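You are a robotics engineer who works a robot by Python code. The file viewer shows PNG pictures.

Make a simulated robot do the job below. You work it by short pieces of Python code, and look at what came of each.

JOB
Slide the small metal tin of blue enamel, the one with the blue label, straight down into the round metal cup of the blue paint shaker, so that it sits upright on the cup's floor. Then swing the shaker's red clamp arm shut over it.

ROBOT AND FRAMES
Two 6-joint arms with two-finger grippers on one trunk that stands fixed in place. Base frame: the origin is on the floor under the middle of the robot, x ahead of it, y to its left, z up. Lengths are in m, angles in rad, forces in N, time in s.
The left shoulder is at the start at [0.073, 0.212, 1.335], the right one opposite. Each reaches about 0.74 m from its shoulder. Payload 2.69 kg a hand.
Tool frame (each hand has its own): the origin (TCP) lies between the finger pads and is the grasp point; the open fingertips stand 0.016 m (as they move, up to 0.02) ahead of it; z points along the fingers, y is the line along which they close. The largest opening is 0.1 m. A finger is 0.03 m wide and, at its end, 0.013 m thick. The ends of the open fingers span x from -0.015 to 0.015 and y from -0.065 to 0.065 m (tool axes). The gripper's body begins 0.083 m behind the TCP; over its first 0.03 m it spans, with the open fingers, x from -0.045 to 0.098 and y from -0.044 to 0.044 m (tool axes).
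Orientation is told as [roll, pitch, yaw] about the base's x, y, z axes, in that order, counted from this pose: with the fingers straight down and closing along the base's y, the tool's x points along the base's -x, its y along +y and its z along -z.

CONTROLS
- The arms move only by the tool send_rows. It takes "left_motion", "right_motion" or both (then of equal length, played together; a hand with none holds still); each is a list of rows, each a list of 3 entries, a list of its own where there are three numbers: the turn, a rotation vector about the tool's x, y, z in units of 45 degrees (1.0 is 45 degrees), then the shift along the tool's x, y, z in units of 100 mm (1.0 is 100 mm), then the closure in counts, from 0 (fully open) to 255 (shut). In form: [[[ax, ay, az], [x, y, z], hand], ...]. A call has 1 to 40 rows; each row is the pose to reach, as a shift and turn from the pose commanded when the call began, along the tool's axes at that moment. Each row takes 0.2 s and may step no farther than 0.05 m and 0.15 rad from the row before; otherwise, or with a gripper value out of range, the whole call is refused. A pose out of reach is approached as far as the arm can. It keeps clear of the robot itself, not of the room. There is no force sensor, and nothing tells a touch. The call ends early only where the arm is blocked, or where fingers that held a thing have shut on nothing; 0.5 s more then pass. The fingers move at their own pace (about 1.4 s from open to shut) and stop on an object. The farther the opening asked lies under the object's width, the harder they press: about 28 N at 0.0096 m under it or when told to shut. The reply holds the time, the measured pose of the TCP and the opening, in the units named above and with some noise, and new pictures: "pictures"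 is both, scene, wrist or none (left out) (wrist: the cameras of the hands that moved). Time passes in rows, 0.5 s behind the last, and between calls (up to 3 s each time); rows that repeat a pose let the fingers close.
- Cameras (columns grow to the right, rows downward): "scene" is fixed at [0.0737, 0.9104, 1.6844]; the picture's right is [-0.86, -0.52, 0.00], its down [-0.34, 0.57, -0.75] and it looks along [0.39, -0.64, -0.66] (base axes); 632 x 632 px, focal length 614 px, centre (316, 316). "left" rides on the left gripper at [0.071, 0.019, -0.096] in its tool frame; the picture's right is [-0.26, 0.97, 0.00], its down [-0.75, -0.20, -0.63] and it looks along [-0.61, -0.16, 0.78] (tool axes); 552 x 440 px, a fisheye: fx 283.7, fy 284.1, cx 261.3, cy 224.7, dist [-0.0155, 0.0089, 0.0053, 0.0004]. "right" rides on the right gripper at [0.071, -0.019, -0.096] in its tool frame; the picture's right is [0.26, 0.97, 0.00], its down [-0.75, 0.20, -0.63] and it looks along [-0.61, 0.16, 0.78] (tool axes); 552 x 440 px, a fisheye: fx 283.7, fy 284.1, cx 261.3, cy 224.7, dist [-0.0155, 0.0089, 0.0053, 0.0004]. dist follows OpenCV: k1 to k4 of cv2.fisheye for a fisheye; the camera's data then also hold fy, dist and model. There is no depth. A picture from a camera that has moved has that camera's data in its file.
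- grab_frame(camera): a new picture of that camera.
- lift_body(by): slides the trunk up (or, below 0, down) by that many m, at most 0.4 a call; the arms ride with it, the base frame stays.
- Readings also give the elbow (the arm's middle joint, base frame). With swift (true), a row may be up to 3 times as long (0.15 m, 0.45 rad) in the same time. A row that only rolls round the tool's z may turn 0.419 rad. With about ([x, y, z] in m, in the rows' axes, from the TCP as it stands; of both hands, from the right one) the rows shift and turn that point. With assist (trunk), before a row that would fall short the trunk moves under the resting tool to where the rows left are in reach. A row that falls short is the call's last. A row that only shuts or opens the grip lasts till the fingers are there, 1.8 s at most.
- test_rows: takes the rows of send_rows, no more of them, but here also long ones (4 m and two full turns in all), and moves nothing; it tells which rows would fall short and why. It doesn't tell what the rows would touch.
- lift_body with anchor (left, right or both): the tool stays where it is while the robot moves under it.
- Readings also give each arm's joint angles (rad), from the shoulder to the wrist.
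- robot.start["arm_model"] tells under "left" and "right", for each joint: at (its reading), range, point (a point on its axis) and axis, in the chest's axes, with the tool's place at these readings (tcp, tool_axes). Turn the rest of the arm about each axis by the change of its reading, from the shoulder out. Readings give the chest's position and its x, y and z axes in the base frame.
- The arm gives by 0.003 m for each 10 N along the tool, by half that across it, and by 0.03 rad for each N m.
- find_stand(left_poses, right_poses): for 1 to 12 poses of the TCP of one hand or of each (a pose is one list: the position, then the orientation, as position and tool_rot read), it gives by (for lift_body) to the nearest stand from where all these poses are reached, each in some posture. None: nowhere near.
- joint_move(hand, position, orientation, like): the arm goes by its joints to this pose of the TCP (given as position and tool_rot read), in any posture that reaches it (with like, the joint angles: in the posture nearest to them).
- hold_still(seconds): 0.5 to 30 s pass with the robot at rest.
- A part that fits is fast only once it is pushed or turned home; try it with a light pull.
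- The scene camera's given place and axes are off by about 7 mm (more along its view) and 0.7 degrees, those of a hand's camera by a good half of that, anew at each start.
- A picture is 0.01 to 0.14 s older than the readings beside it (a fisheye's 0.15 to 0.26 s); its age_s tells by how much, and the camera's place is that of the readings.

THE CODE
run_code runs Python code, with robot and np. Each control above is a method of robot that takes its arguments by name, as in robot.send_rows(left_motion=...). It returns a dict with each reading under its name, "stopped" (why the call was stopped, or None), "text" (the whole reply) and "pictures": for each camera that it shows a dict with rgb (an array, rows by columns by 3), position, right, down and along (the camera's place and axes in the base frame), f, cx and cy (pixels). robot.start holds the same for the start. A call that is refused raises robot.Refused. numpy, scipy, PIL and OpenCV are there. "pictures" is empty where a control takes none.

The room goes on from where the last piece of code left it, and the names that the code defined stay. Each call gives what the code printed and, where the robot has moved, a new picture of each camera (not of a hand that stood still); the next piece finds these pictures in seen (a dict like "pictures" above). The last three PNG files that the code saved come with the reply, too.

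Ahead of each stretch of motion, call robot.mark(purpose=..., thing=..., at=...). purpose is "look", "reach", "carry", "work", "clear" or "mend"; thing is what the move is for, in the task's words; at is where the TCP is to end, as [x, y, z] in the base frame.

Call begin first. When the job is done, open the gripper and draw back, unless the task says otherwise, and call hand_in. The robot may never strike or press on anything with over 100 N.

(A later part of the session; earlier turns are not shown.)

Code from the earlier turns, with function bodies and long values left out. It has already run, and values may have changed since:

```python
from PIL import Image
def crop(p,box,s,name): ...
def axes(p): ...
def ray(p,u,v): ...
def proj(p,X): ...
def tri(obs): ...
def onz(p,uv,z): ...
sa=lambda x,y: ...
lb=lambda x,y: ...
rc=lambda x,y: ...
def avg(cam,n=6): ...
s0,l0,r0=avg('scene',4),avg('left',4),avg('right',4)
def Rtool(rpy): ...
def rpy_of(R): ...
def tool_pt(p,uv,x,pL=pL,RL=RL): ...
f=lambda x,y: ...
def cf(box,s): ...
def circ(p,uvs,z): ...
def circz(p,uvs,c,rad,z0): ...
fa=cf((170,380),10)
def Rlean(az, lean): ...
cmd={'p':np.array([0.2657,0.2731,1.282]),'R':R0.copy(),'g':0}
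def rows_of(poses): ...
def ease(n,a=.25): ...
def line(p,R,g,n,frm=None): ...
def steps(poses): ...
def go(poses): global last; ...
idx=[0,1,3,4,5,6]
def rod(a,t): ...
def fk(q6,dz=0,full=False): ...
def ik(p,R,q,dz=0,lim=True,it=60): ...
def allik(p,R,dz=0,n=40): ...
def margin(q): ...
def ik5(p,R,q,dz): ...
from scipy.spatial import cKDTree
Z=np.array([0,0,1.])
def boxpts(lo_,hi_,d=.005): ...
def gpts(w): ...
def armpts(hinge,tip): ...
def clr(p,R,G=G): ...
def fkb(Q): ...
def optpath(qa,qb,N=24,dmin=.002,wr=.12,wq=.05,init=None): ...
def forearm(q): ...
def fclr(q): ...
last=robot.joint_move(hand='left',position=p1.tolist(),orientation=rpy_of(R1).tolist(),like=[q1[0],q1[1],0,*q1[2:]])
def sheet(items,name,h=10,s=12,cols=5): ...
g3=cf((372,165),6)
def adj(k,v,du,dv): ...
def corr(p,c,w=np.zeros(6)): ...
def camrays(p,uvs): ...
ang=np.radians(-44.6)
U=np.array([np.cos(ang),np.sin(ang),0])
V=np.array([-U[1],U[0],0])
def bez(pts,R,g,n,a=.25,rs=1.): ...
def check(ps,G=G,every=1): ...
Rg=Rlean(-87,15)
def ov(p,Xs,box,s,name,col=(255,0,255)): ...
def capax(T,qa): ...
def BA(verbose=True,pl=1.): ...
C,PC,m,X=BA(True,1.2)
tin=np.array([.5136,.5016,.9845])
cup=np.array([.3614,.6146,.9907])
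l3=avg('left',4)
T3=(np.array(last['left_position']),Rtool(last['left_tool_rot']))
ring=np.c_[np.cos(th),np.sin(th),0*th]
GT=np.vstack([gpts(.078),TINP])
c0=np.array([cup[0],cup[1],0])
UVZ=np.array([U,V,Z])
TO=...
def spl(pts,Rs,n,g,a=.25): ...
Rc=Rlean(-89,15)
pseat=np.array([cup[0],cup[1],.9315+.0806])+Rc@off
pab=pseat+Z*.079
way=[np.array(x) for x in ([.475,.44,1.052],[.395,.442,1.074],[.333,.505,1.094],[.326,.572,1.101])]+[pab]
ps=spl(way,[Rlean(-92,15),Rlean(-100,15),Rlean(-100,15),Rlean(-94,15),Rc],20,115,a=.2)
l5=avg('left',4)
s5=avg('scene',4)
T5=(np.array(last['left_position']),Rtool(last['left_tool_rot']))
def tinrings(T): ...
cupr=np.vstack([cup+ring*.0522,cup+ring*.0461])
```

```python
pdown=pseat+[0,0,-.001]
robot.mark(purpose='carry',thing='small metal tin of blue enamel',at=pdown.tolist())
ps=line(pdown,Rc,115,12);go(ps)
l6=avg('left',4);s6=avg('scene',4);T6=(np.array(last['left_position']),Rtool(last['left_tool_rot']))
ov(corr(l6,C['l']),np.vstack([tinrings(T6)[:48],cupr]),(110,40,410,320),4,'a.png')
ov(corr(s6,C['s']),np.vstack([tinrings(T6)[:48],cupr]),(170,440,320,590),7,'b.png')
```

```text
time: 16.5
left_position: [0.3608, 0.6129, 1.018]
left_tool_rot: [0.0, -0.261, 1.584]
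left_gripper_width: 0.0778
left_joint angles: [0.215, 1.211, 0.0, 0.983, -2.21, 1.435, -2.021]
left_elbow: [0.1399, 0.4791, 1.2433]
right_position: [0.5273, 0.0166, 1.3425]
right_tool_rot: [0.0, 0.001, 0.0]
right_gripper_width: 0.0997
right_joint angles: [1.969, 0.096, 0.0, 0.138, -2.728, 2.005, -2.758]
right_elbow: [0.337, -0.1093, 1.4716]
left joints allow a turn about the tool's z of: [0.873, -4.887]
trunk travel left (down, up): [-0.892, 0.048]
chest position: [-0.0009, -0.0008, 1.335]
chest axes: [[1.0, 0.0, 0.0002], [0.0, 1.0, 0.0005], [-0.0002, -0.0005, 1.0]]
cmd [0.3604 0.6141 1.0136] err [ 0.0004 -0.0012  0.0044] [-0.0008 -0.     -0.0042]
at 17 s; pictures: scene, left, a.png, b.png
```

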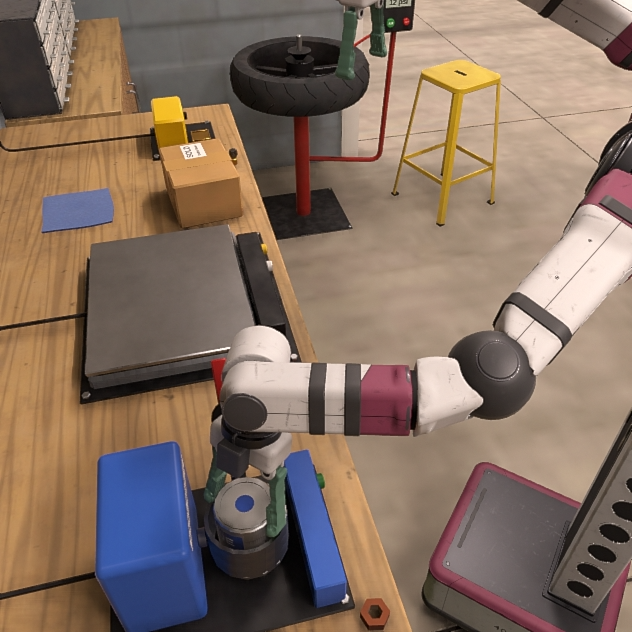

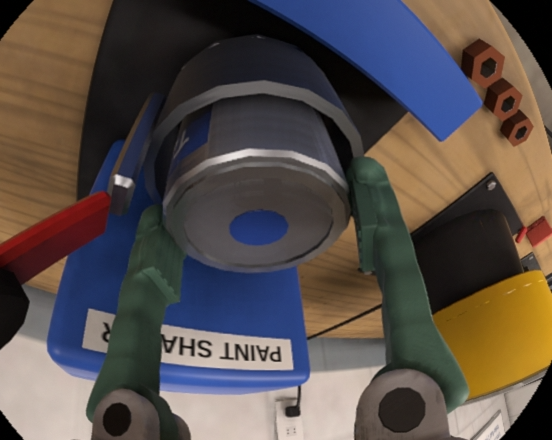

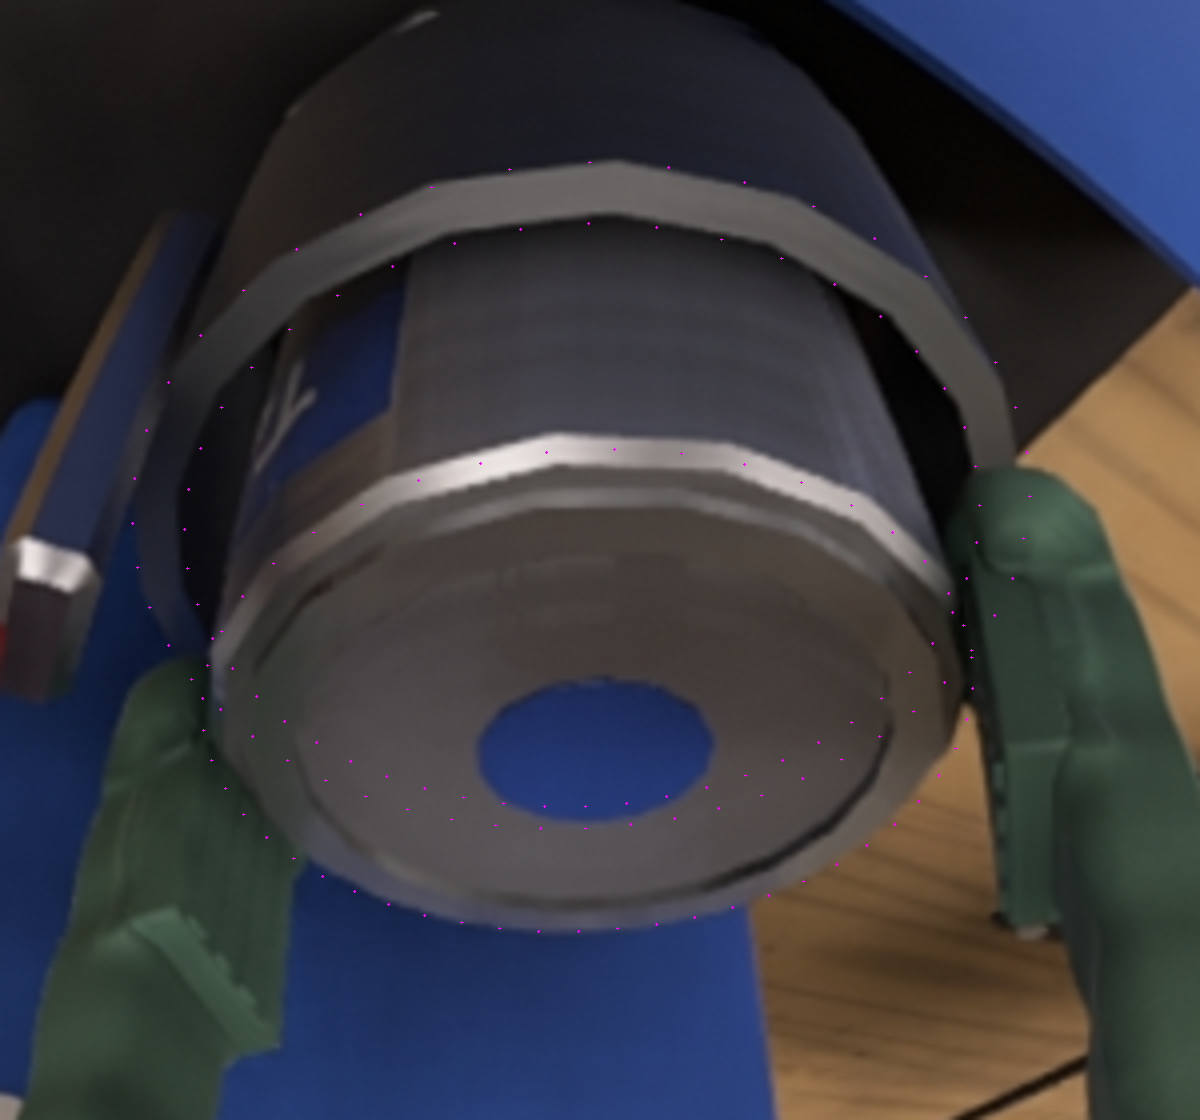

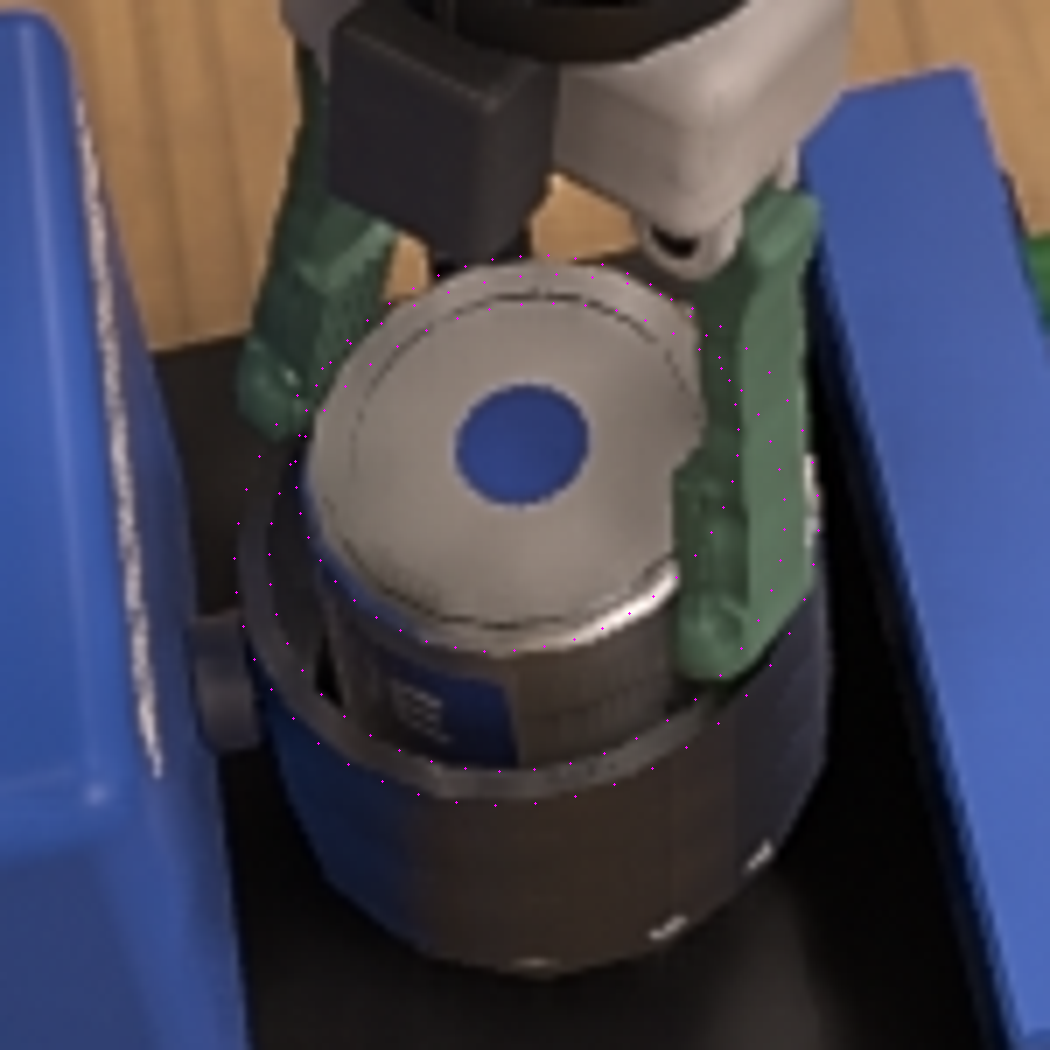

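```python
def cropg(p,box,s,name,gm=.65):
    q={'rgb':(255*(p['rgb']/255.)**gm).astype(np.uint8)};crop(q,box,s,name)
cropg(l6,(0,150,160,360),5,'a.png');cropg(l5,(0,40,200,200),6,'b.png');cropg(l3,(410,270,552,440),6,'c.png')
```

```text
at 17 s; pictures: a.png, b.png, c.png
```

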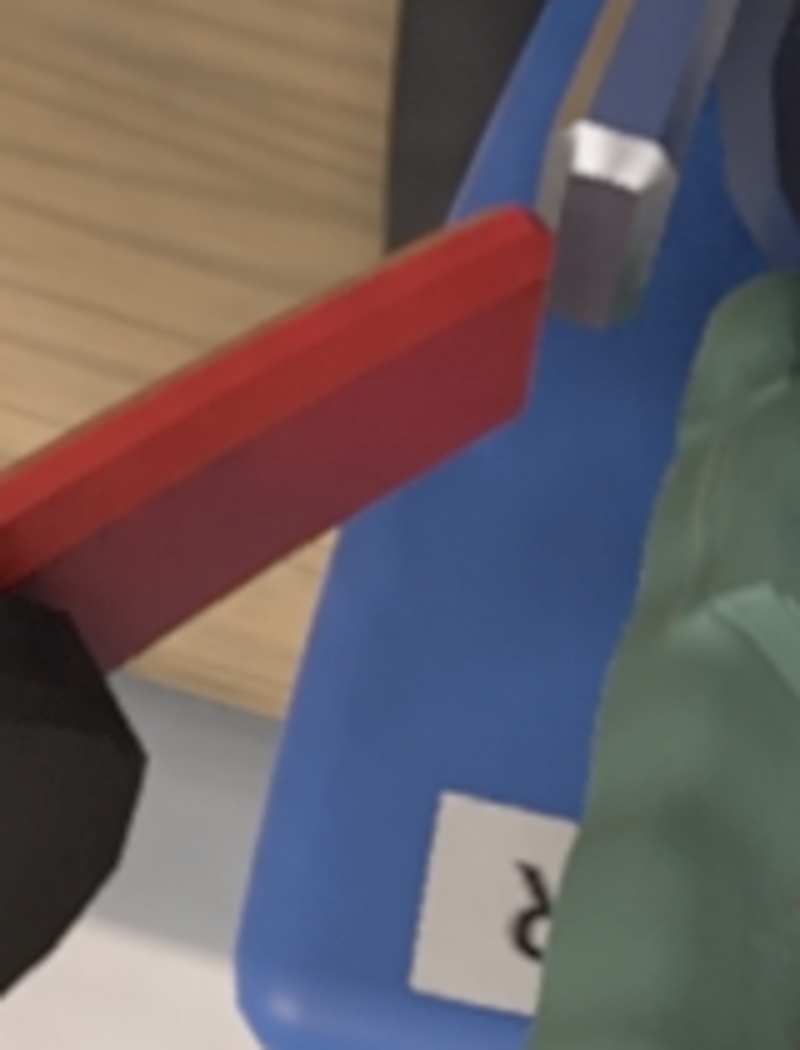

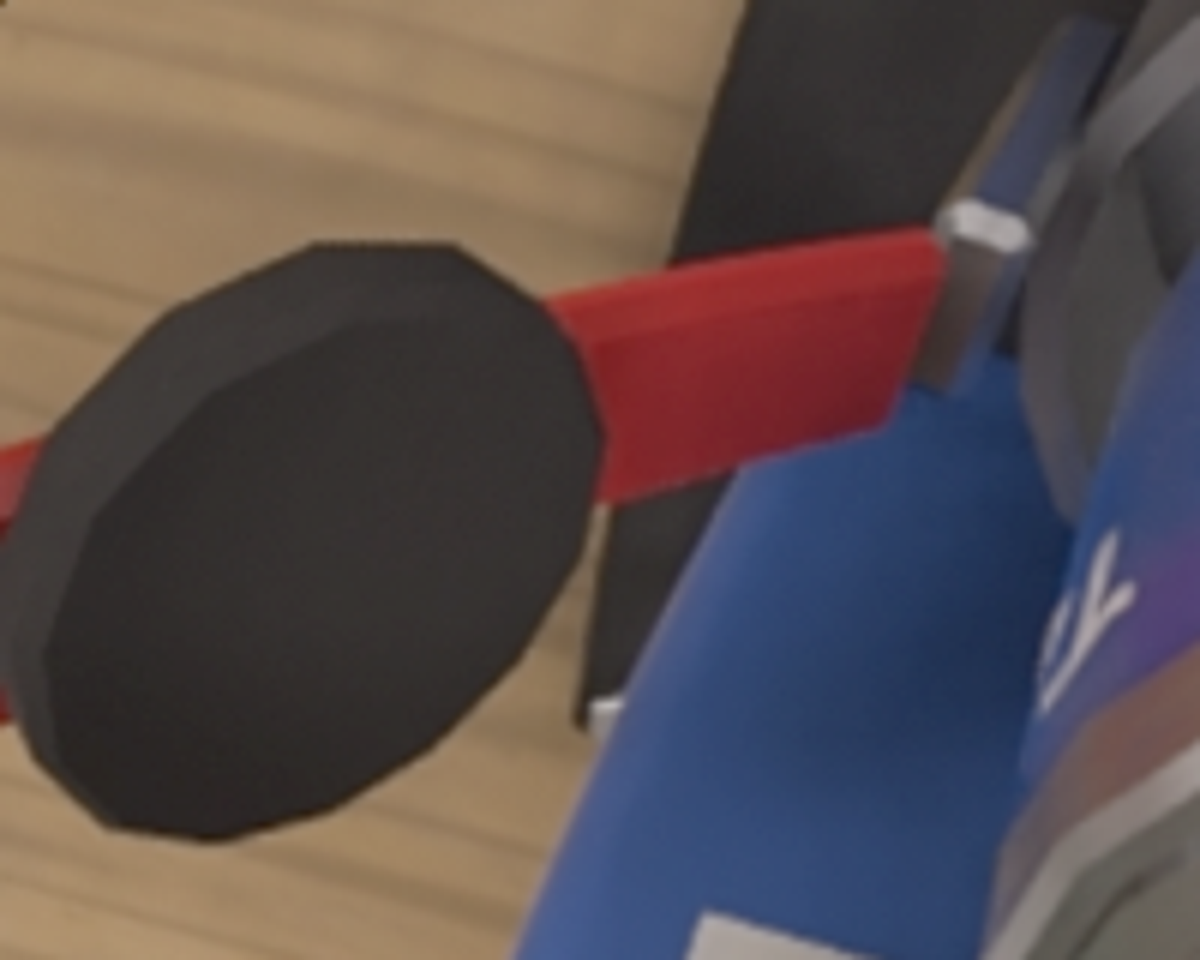

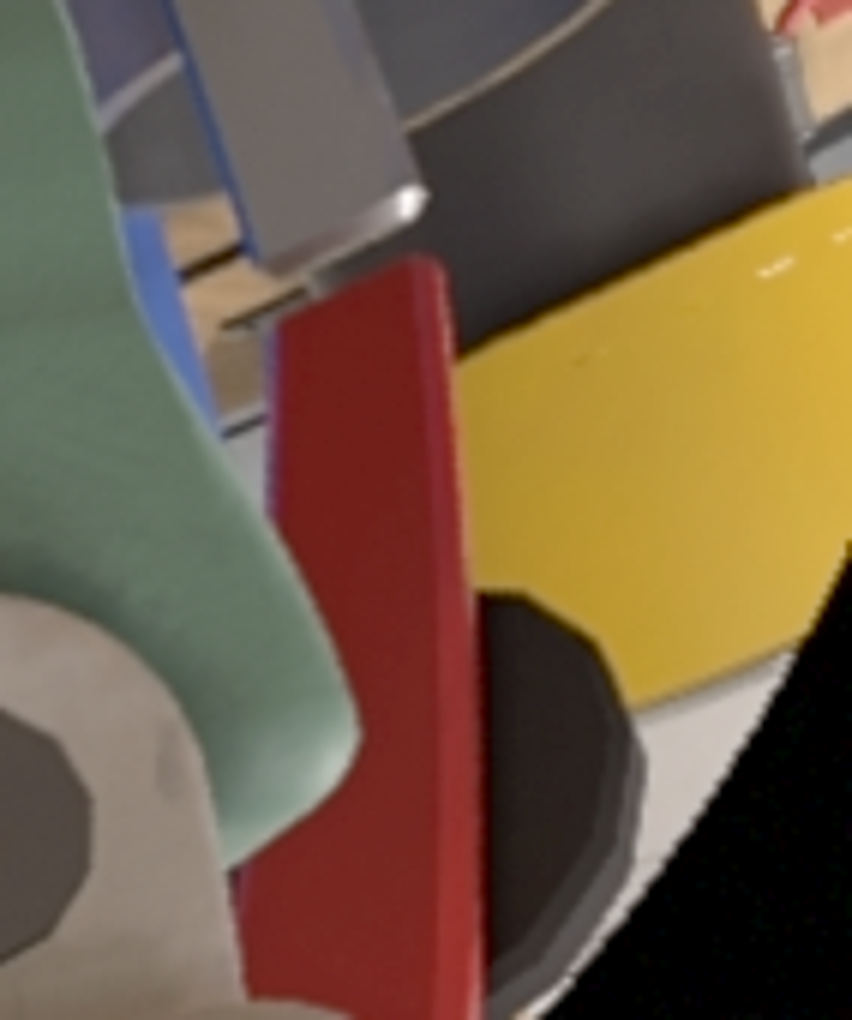

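```python
a6=cf((0,150),5);a5=cf((0,40),6);a3=cf((410,270),6)
L6,L5,L3,S0=corr(l6,C['l']),corr(l5,C['l']),corr(l3,C['l']),corr(s0,C['s'])
def loc(Xw): return (Xw-c0)@UVZ.T
for n,o in {'root near':[(L6,a6(533,228)),(L5,a5(935,245)),(L3,a3(438,262)),(S0,fa(728,785))],
'root far upper':[(L6,a6(524,410)),(L5,a5(887,428)),(S0,fa(590,812))],
'post near':[(L6,a6(617,160)),(L5,a5(985,228)),(L3,a3(410,205))],
'post far':[(L6,a6(590,322)),(L5,a5(935,390)),(S0,fa(603,860))],
'pad':[(L5,a5(335,565)),(S0,fa(585,377))]}.items():
    Y,e=tri(o);print(n,loc(Y),e)
print('tip',loc(X['tip']))
def onv(p,uv,v):
    o,d=ray(p,*uv);t=(v-(o-c0)@V)/(d@V);return loc(o+d*t)
print(onv(L6,a6(0,528),-.009),onv(L6,a6(533,228),-.009),onv(L5,a5(0,490),-.009),onv(L5,a5(935,245),-.009))
print('tip',onv(PC['l1'],g3(98,955),-.009),onv(PC['l1'],g3(70,1000),.009))
```

```text
root near [ 0.0585 -0.0094  1.0277] [array([1.7, 0.9]), array([ 0.4, -2.4]), array([-0.8,  1. ]), array([-0.2, -0.1])]
root far upper [0.0571 0.0085 1.0297] [array([1. , 2.2]), array([-0.5, -1.9]), array([-0.3,  0.1])]
post near [ 0.0553 -0.0082  1.02  ] [array([0.3, 1.7]), array([ 0.3, -1.5]), array([-0.5,  0.2])]
post far [0.0545 0.0079 1.0219] [array([-0. ,  2.9]), array([-0.4, -2.1]), array([-0.2,  0.4])]
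pad [ 0.0872 -0.0008  1.0783] [array([-0.4,  0.2]), array([0.1, 0.1])]
tip [ 0.1423 -0.0016  1.129 ]
[ 0.0827 -0.009   1.0553] [ 0.0592 -0.009   1.0272] [ 0.1063 -0.009   1.0885] [ 0.0581 -0.009   1.0294]
tip [ 0.143  -0.009   1.1289] [0.1404 0.009  1.1273]
at 17 s; pictures: none, as the robot has not moved
```

```python
Hh=c0+U*.0575-V*.0007+Z*1.027;a_open=np.radians(50.3);azU=np.degrees(ang)
hinge=Hh;tip=Hh+.133*(np.cos(a_open)*U+np.sin(a_open)*Z);TA=cKDTree(armpts(hinge,tip))
def pinch(a,ln,r=.119):
    R=Rlean(azU,ln);return Hh+r*(np.cos(a)*U+np.sin(a)*Z)-R[:,2]*.012,R
for a in (50.3,70,90,120,150,182):
    o=[]
    for ln in (20,10,0,-10,-20):
        p,R=pinch(np.radians(a),ln);q,e=ik5(p,R,[.6,1.1,.9,-2.3,1.7,-1.3],0);o.append((ln,q[2:5].round(2).tolist(),round(float(e),3)))
    print(a,*o)
```

```text
50.3 (20, [0.83, -2.79, 2.05], 0.0) (10, [0.84, -2.53, 1.98], 0.0) (0, [0.84, -2.28, 1.88], 0.0) (-10, [0.82, -2.03, 1.77], 0.0) (-20, [0.79, -1.79, 1.66], 0.0)
70 (20, [0.89, -2.71, 2.09], 0.0) (10, [0.87, -2.45, 2.0], 0.0) (0, [0.84, -2.2, 1.9], 0.0) (-10, [0.8, -1.96, 1.79], 0.0) (-20, [0.75, -1.72, 1.69], 0.0)
90 (20, [0.91, -2.61, 2.07], 0.0) (10, [0.87, -2.36, 1.97], 0.0) (0, [0.82, -2.11, 1.87], 0.0) (-10, [0.75, -1.87, 1.77], 0.0) (-20, [0.67, -1.64, 1.7], 0.0)
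120 (20, [0.89, -2.46, 1.95], 0.0) (10, [0.81, -2.22, 1.85], 0.0) (0, [0.73, -1.99, 1.77], 0.0) (-10, [0.62, -1.78, 1.7], 0.0) (-20, [0.48, -1.61, 1.69], 0.0)
150 (20, [0.81, -2.38, 1.78], 0.0) (10, [0.72, -2.15, 1.69], 0.0) (0, [0.59, -1.94, 1.63], 0.0) (-10, [0.42, -1.78, 1.61], 0.0) (-20, [0.02, -1.82, 1.62], 0.0)
182 (20, [0.68, -2.42, 1.6], 0.0) (10, [0.58, -2.19, 1.53], 0.0) (0, [0.42, -2.0, 1.48], 0.0) (-10, [0.02, -1.95, 1.45], 0.0) (-20, [0.09, -1.66, 1.6], 0.053)
at 17 s; pictures: none, as the robot has not moved
```

```python
pp,Rp=pinch(a_open,4);print(pp)
prel=pdown+Z*.0035
sv=dict(cmd);cmd['p']=prel;cmd['g']=33
way=[prel+[0,-.001,.03],prel+[-.001,-.004,.075],c0+U*.025-V*.003+Z*1.14,c0+U*.085+Z*1.153,pp]
ps=spl(way,[Rc,Rlean(-86,12),Rlean(-60,6),Rp,Rp],17,33,a=.2)
gs=np.interp([p[2] if i<10 else 2 for i,(p,R,g_) in enumerate(ps)],[1.055,1.135],[33,125])
ps=[(p,R,g_) for (p,R,_),g_ in zip(ps,gs)]
print(steps(ps))
q=np.array(last['left_joint angles'])[idx]
for i,(p,R,g_) in enumerate(ps):
    q,e=ik5(p,R,q,0);print(loc(p).round(3),int(g_),round(margin(q),2),*clr(p,R,gpts(.1*(1-g_/255))),*clr(p,R,gpts(.1*(1-gs[max(0,i-3)]/255))))
cmd.update(sv)
arc=[(*pinch(a,4),209) for a in np.radians(np.linspace(55,182,10))]
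print(robot.test_rows(left_motion=rows_of([(prel,Rc,115),(prel,Rc,33)]+ps+arc))['text'])
```

```text
[0.4566 0.5198 1.1305]
(np.float64(0.01876841921883421), 0.15679431538890878)
[-0.    -0.001  1.02 ] 33 0.56 0.014 0.01 0.014 0.01
[-0.    -0.001  1.028] 33 0.55 0.016 0.011 0.016 0.011
[ 0.    -0.001  1.041] 33 0.52 0.017 0.011 0.017 0.011
[ 0.    -0.002  1.058] 36 0.49 0.021 0.012 0.02 0.012
[ 0.    -0.004  1.076] 57 0.45 0.026 0.017 0.024 0.013
[ 0.002 -0.005  1.094] 78 0.4 0.031 0.022 0.028 0.014
[ 0.007 -0.005  1.112] 98 0.32 0.043 0.033 0.042 0.026
[ 0.015 -0.004  1.129] 117 0.24 0.053 0.047 0.052 0.042
[ 0.027 -0.003  1.142] 125 0.18 0.056 0.059 0.056 0.054
[ 0.043 -0.002  1.15 ] 125 0.13 0.052 0.066 0.052 0.063
[ 0.061 -0.001  1.154] 125 0.1 0.045 0.069 0.045 0.068
[ 0.08  -0.     1.154] 125 0.08 0.039 0.069 0.039 0.069
[0.098 0.    1.15 ] 125 0.07 0.026 0.066 0.026 0.066
[ 0.114 -0.     1.142] 125 0.08 0.017 0.063 0.017 0.063
[ 0.125 -0.     1.136] 125 0.08 0.016 0.064 0.016 0.064
[ 0.132 -0.001  1.132] 125 0.09 0.017 0.065 0.017 0.065
[ 0.134 -0.001  1.131] 125 0.09 0.016 0.065 0.016 0.065
every row is in reach
at 17 s; pictures: scene
```

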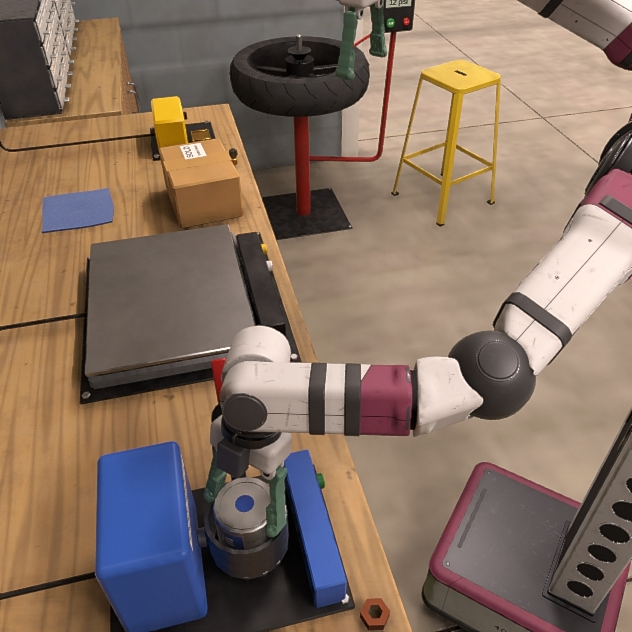

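```python
robot.mark(purpose='clear',thing='small metal tin of blue enamel',at=prel.tolist())
go([(prel,Rc,115),(prel,Rc,31)])
l7=avg('left',3);s7=avg('scene',3)
Image.fromarray(np.hstack([s6['rgb'][450:590,180:310],s7['rgb'][450:590,180:310]])).resize((1560,840),Image.BICUBIC).save('a.png')
```

```text
time: 18.1
left_position: [0.3599, 0.6137, 1.0171]
left_tool_rot: [0.0, -0.261, 1.584]
left_gripper_width: 0.0874
left_joint angles: [0.216, 1.211, 0.0, 0.983, -2.211, 1.436, -2.021]
left_elbow: [0.1399, 0.4791, 1.2433]
right_position: [0.5271, 0.0186, 1.3415]
right_tool_rot: [0.0, 0.001, 0.0]
right_gripper_width: 0.0997
right_joint angles: [1.969, 0.096, 0.0, 0.138, -2.728, 2.005, -2.758]
right_elbow: [0.337, -0.1093, 1.4716]
left joints allow a turn about the tool's z of: [0.873, -4.887]
trunk travel left (down, up): [-0.892, 0.048]
chest position: [-0.0003, 0.0004, 1.3361]
chest axes: [[1.0, 0.0, -0.0001], [0.0, 1.0, -0.0002], [0.0001, 0.0002, 1.0]]
cmd [0.3604 0.6141 1.0171] err [-0.0005 -0.0004 -0.    ] [-0.0008 -0.     -0.0042]
at 18 s; pictures: scene, left, a.png
```

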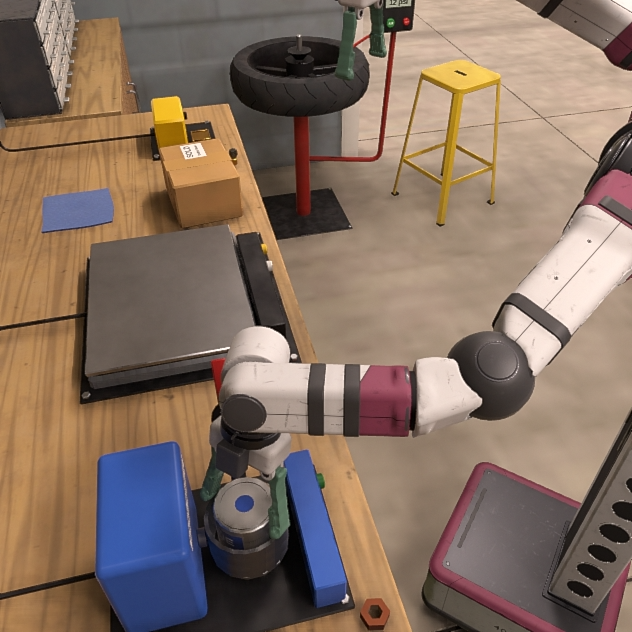

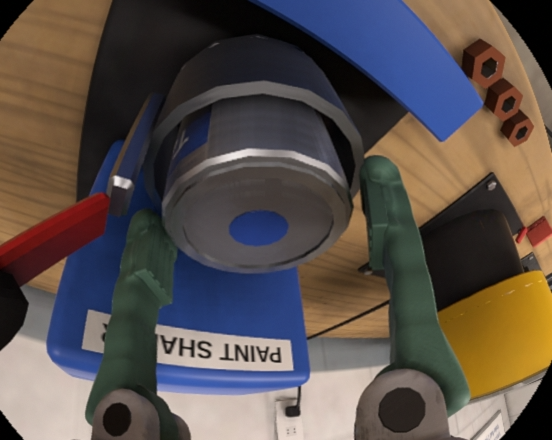

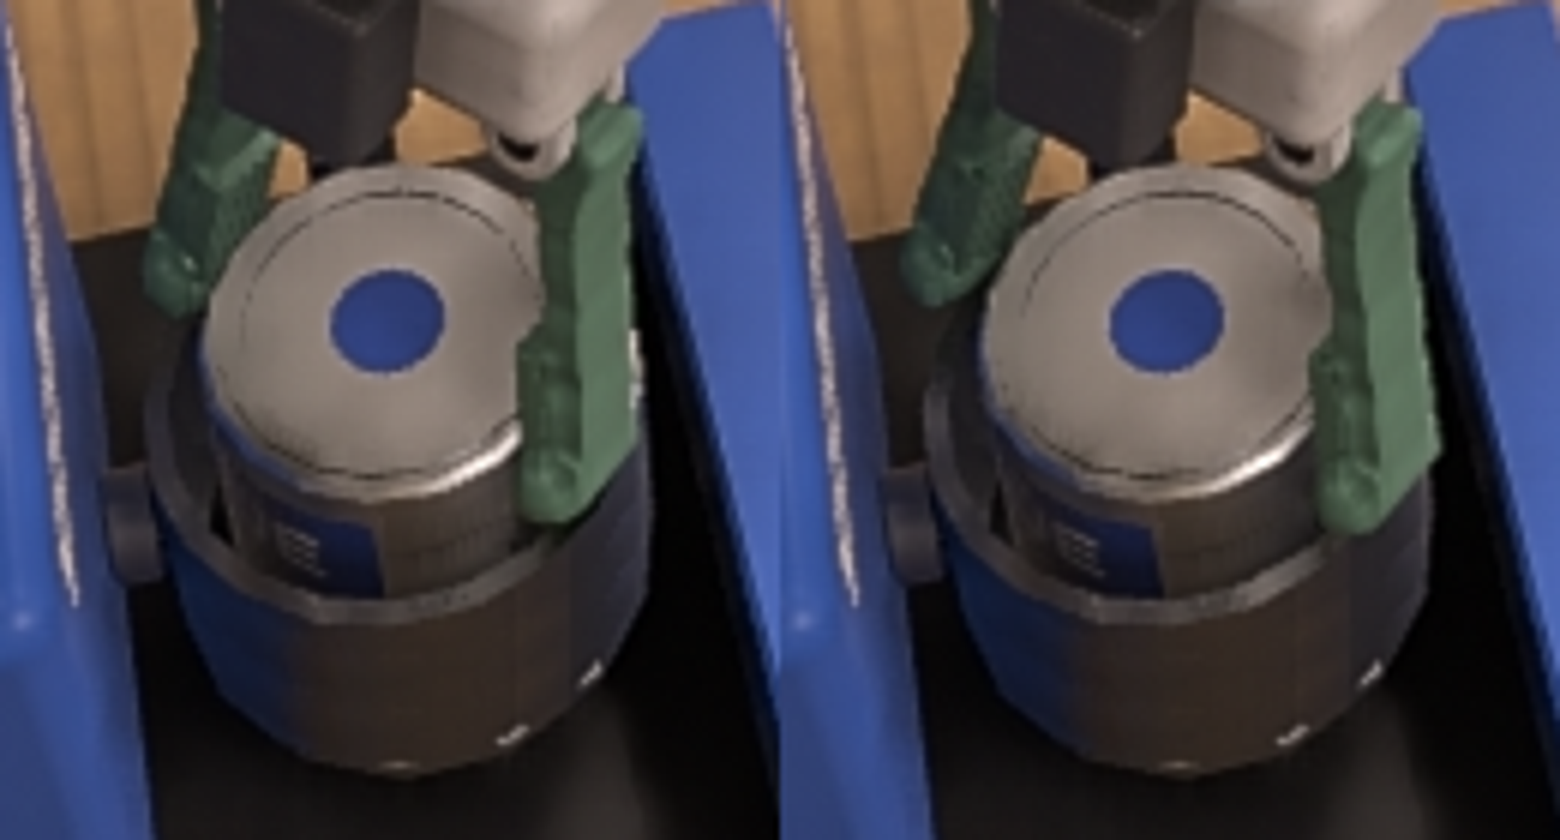

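```python
ps=spl(way,[Rc,Rlean(-83,12),Rlean(-61,7),Rp,Rp],17,31,a=.2)
gs=np.interp([p[2] if i<10 else 2 for i,(p,R,g_) in enumerate(ps)],[1.055,1.135],[31,135])
ps=[(p,R,g_) for (p,R,_),g_ in zip(ps,gs)]
cl=np.array([clr(p,R,gpts(.1*(1-gs[max(0,i-3)]/255))) for i,(p,R,g_) in enumerate(ps)]);print(steps(ps),cl.min(0))
assert steps(ps)[1]<.148 and cl.min()>.008
robot.mark(purpose='reach',thing="shaker's red clamp arm",at=pp.tolist())
go(ps)
l8=avg('left',3);s8=avg('scene',3);T8=(np.array(last['left_position']),Rtool(last['left_tool_rot']))
def armedges(a):
    d=np.cos(a)*U+np.sin(a)*Z
    return np.array([Hh+d*r+V*v for r in np.linspace(0,.133,30) for v in (-.009,.009)])
ov(corr(l8,C['l']),armedges(a_open),(150,40,400,320),4,'a.png',(0,255,0))
ov(corr(s8,C['s']),armedges(a_open),(160,290,320,580),4,'b.png',(0,255,0))
```

```text
(np.float64(0.01876841921883421), 0.13258883784114966) [0.014 0.01 ]
time: 21.8
left_position: [0.4565, 0.5201, 1.1305]
left_tool_rot: [-0.003, -0.07, 2.364]
left_gripper_width: 0.0472
left_joint angles: [0.77, 1.1, 0.0, 0.841, -2.386, 1.918, -1.239]
left_elbow: [0.2438, 0.4441, 1.2821]
right_position: [0.5273, 0.0186, 1.3414]
right_tool_rot: [0.0, 0.001, 0.0]
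right_gripper_width: 0.0997
right_joint angles: [1.97, 0.096, 0.0, 0.136, -2.728, 2.005, -2.758]
right_elbow: [0.337, -0.1093, 1.4716]
left joints allow a turn about the tool's z of: [1.745, -4.189]
trunk travel left (down, up): [-0.892, 0.048]
chest position: [-0.0001, 0.0003, 1.3361]
chest axes: [[1.0, 0.0, -0.0003], [0.0, 1.0, -0.0002], [0.0003, 0.0002, 1.0]]
cmd [0.4566 0.5198 1.1305] err [-0.0001  0.0003 -0.    ] [ 0.0023 -0.002   0.0006]
at 22 s; pictures: scene, left, a.png, b.png
```

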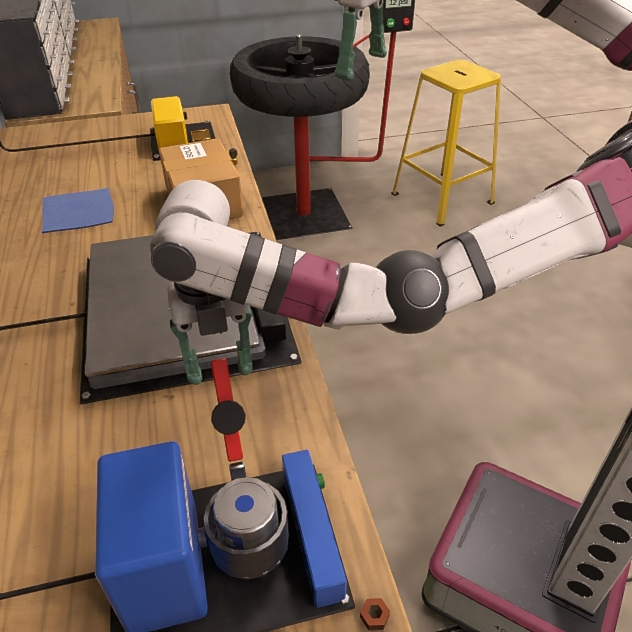

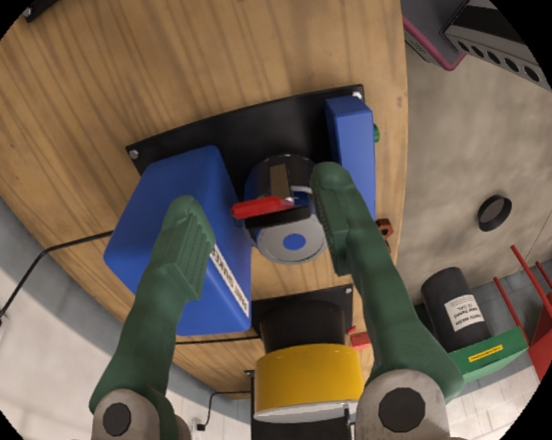

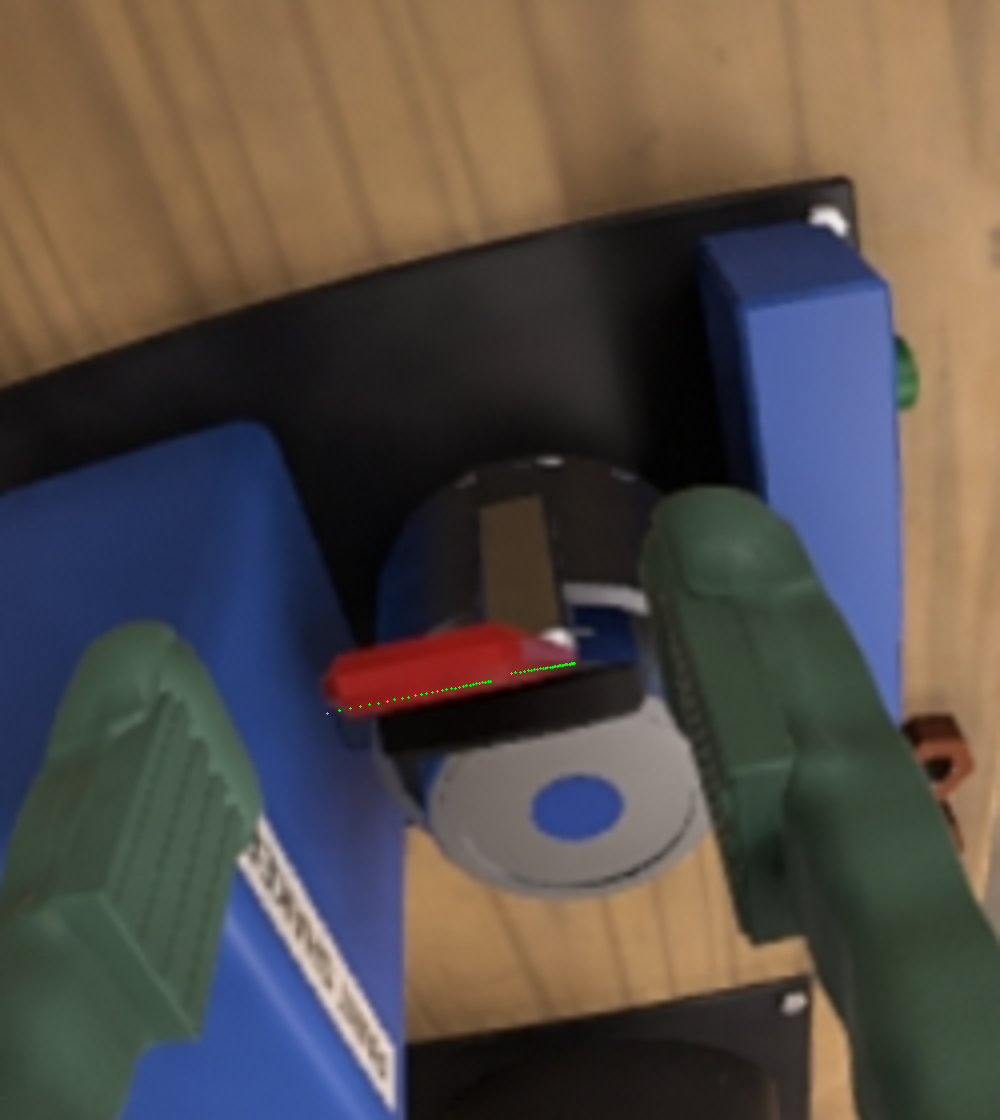

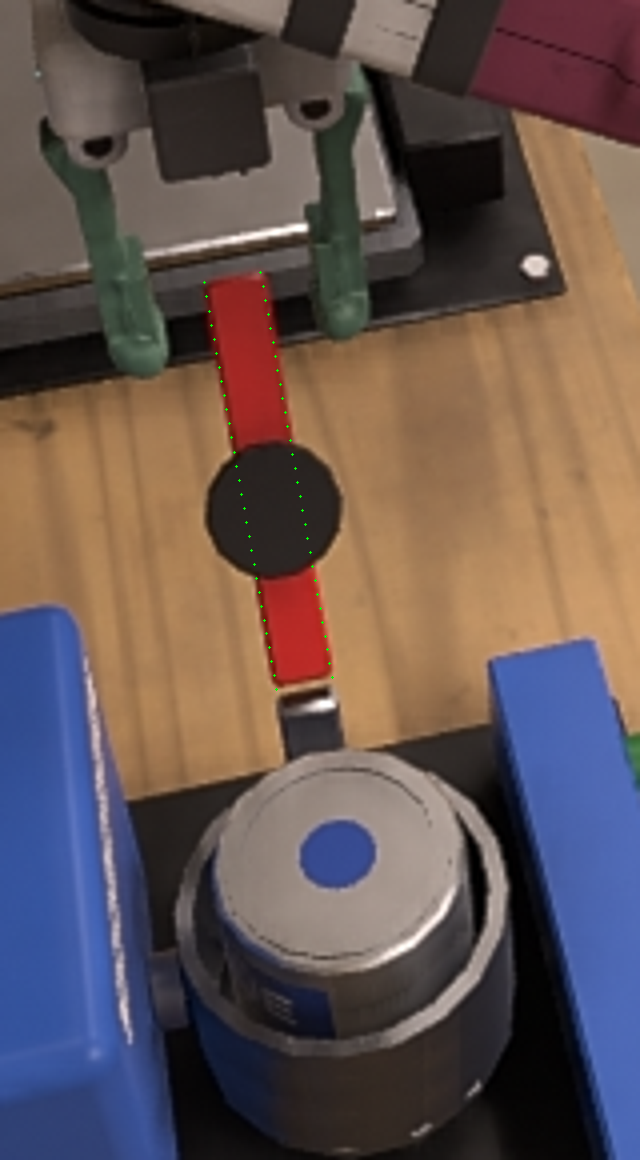

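```python
robot.mark(purpose='reach',thing="shaker's red clamp arm",at=pp.tolist())
go([(pp,Rp,215)])
l9=avg('left',3);s9=avg('scene',3)
crop(l9,(150,120,380,340),4,'a.png');crop(s9,(160,290,290,480),6,'b.png')
```

```text
time: 23.0
left_position: [0.456, 0.5198, 1.1309]
left_tool_rot: [-0.001, -0.07, 2.364]
left_gripper_width: 0.0201
left_joint angles: [0.77, 1.1, 0.0, 0.841, -2.386, 1.92, -1.239]
left_elbow: [0.2438, 0.4441, 1.2821]
right_position: [0.5269, 0.0185, 1.3417]
right_tool_rot: [0.0, 0.001, 0.0]
right_gripper_width: 0.0997
right_joint angles: [1.97, 0.096, 0.0, 0.136, -2.728, 2.005, -2.758]
right_elbow: [0.337, -0.1093, 1.4716]
left joints allow a turn about the tool's z of: [1.745, -4.189]
trunk travel left (down, up): [-0.892, 0.048]
chest position: [-0.0005, 0.0003, 1.3361]
chest axes: [[1.0, 0.0001, 0.0], [-0.0001, 1.0, -0.0002], [0.0, 0.0002, 1.0]]
cmd [0.4566 0.5198 1.1305] err [-0.0006  0.      0.0004] [ 0.0008 -0.0006  0.0008]
at 23 s; pictures: scene, left, a.png, b.png
```

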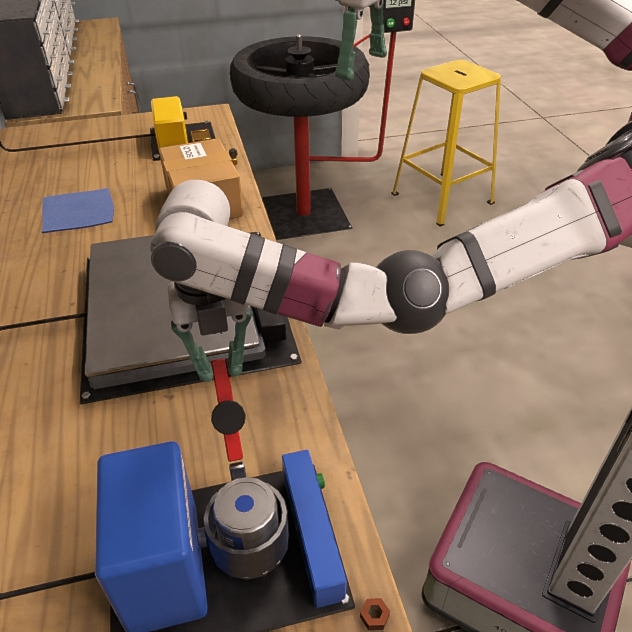

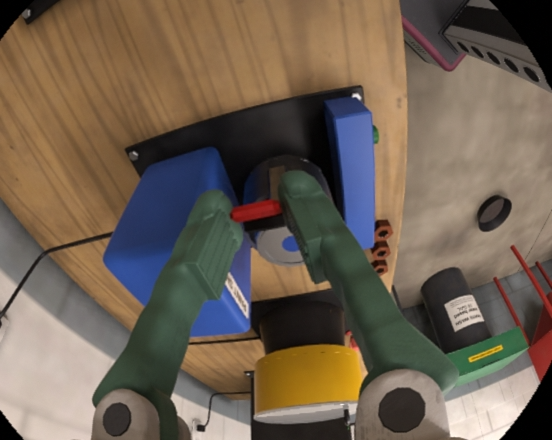

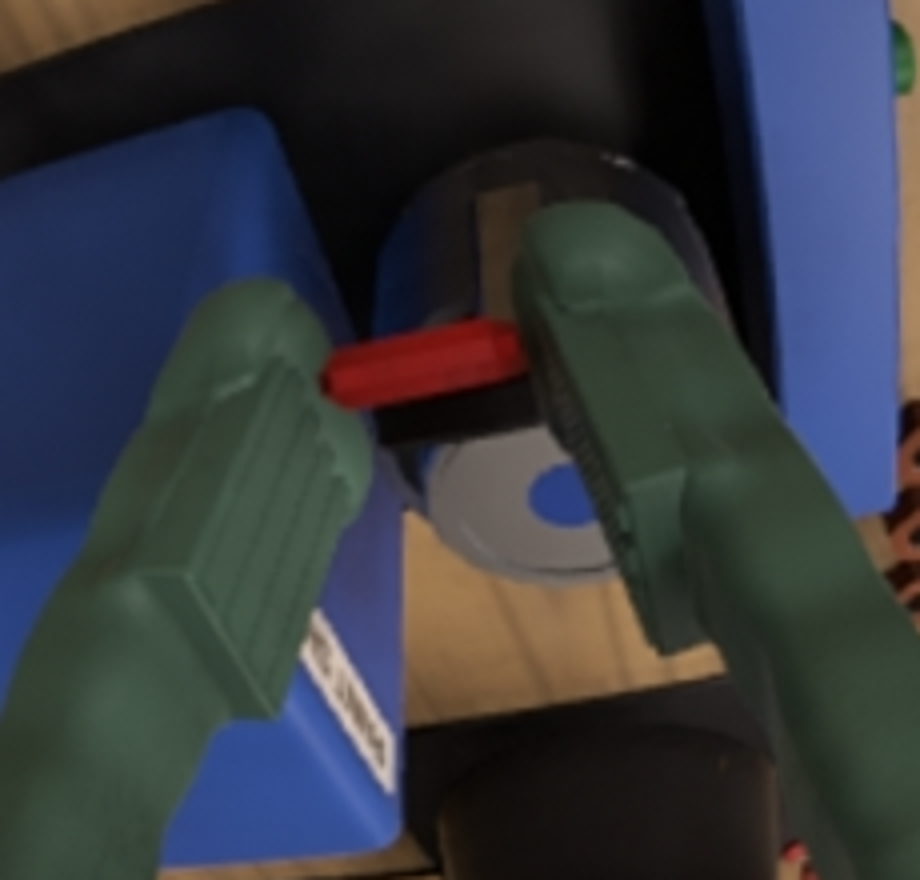

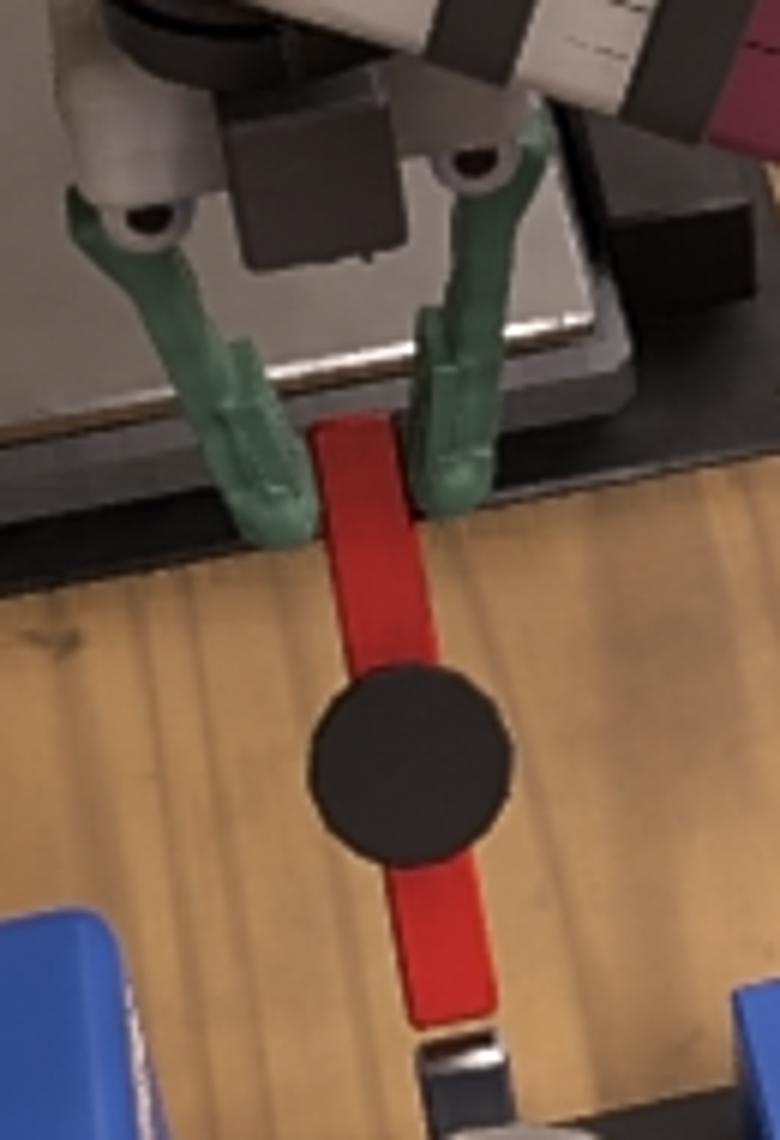

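```python
a_end=np.radians(179)
ps=[(*pinch(a_open+(a_end-a_open)*s_,4),215) for s_ in ease(22,.25)]
print(steps(ps),min(clr(p,R,gpts(.02))[1] for p,R,g_ in ps))
robot.mark(purpose='work',thing="shaker's red clamp arm",at=ps[-1][0].tolist())
go(ps)
l10=avg('left',3);s10=avg('scene',3)
ov(corr(l10,C['l']),armedges(np.pi),(110,0,400,300),4,'a.png',(0,255,0))
ov(corr(s10,C['s']),armedges(np.pi),(175,430,335,610),6,'b.png',(0,255,0))
```

```text
(np.float64(0.016187639178329157), 0.0) 0.033
time: 27.6
left_position: [0.3164, 0.6603, 1.0432]
left_tool_rot: [-0.004, -0.072, 2.363]
left_gripper_width: 0.0201
left_joint angles: [0.361, 1.293, 0.0, 0.492, -2.068, 1.506, -1.686]
left_elbow: [0.1581, 0.4818, 1.2739]
right_position: [0.5263, 0.018, 1.3437]
right_tool_rot: [0.0, 0.001, 0.0]
right_gripper_width: 0.0997
right_joint angles: [1.955, 0.096, 0.0, 0.169, -2.728, 2.021, -2.751]
right_elbow: [0.3398, -0.1083, 1.4689]
left joints allow a turn about the tool's z of: [1.222, -4.538]
trunk travel left (down, up): [-0.892, 0.048]
chest position: [-0.0011, -0.0, 1.3352]
chest axes: [[1.0, 0.0, 0.0007], [0.0, 1.0, -0.0005], [-0.0007, 0.0005, 1.0]]
cmd [0.3177 0.6567 1.041 ] err [-0.0013  0.0036  0.0022] [ 0.0044 -0.0012 -0.0005]
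at 28 s; pictures: scene, left, a.png, b.png
```

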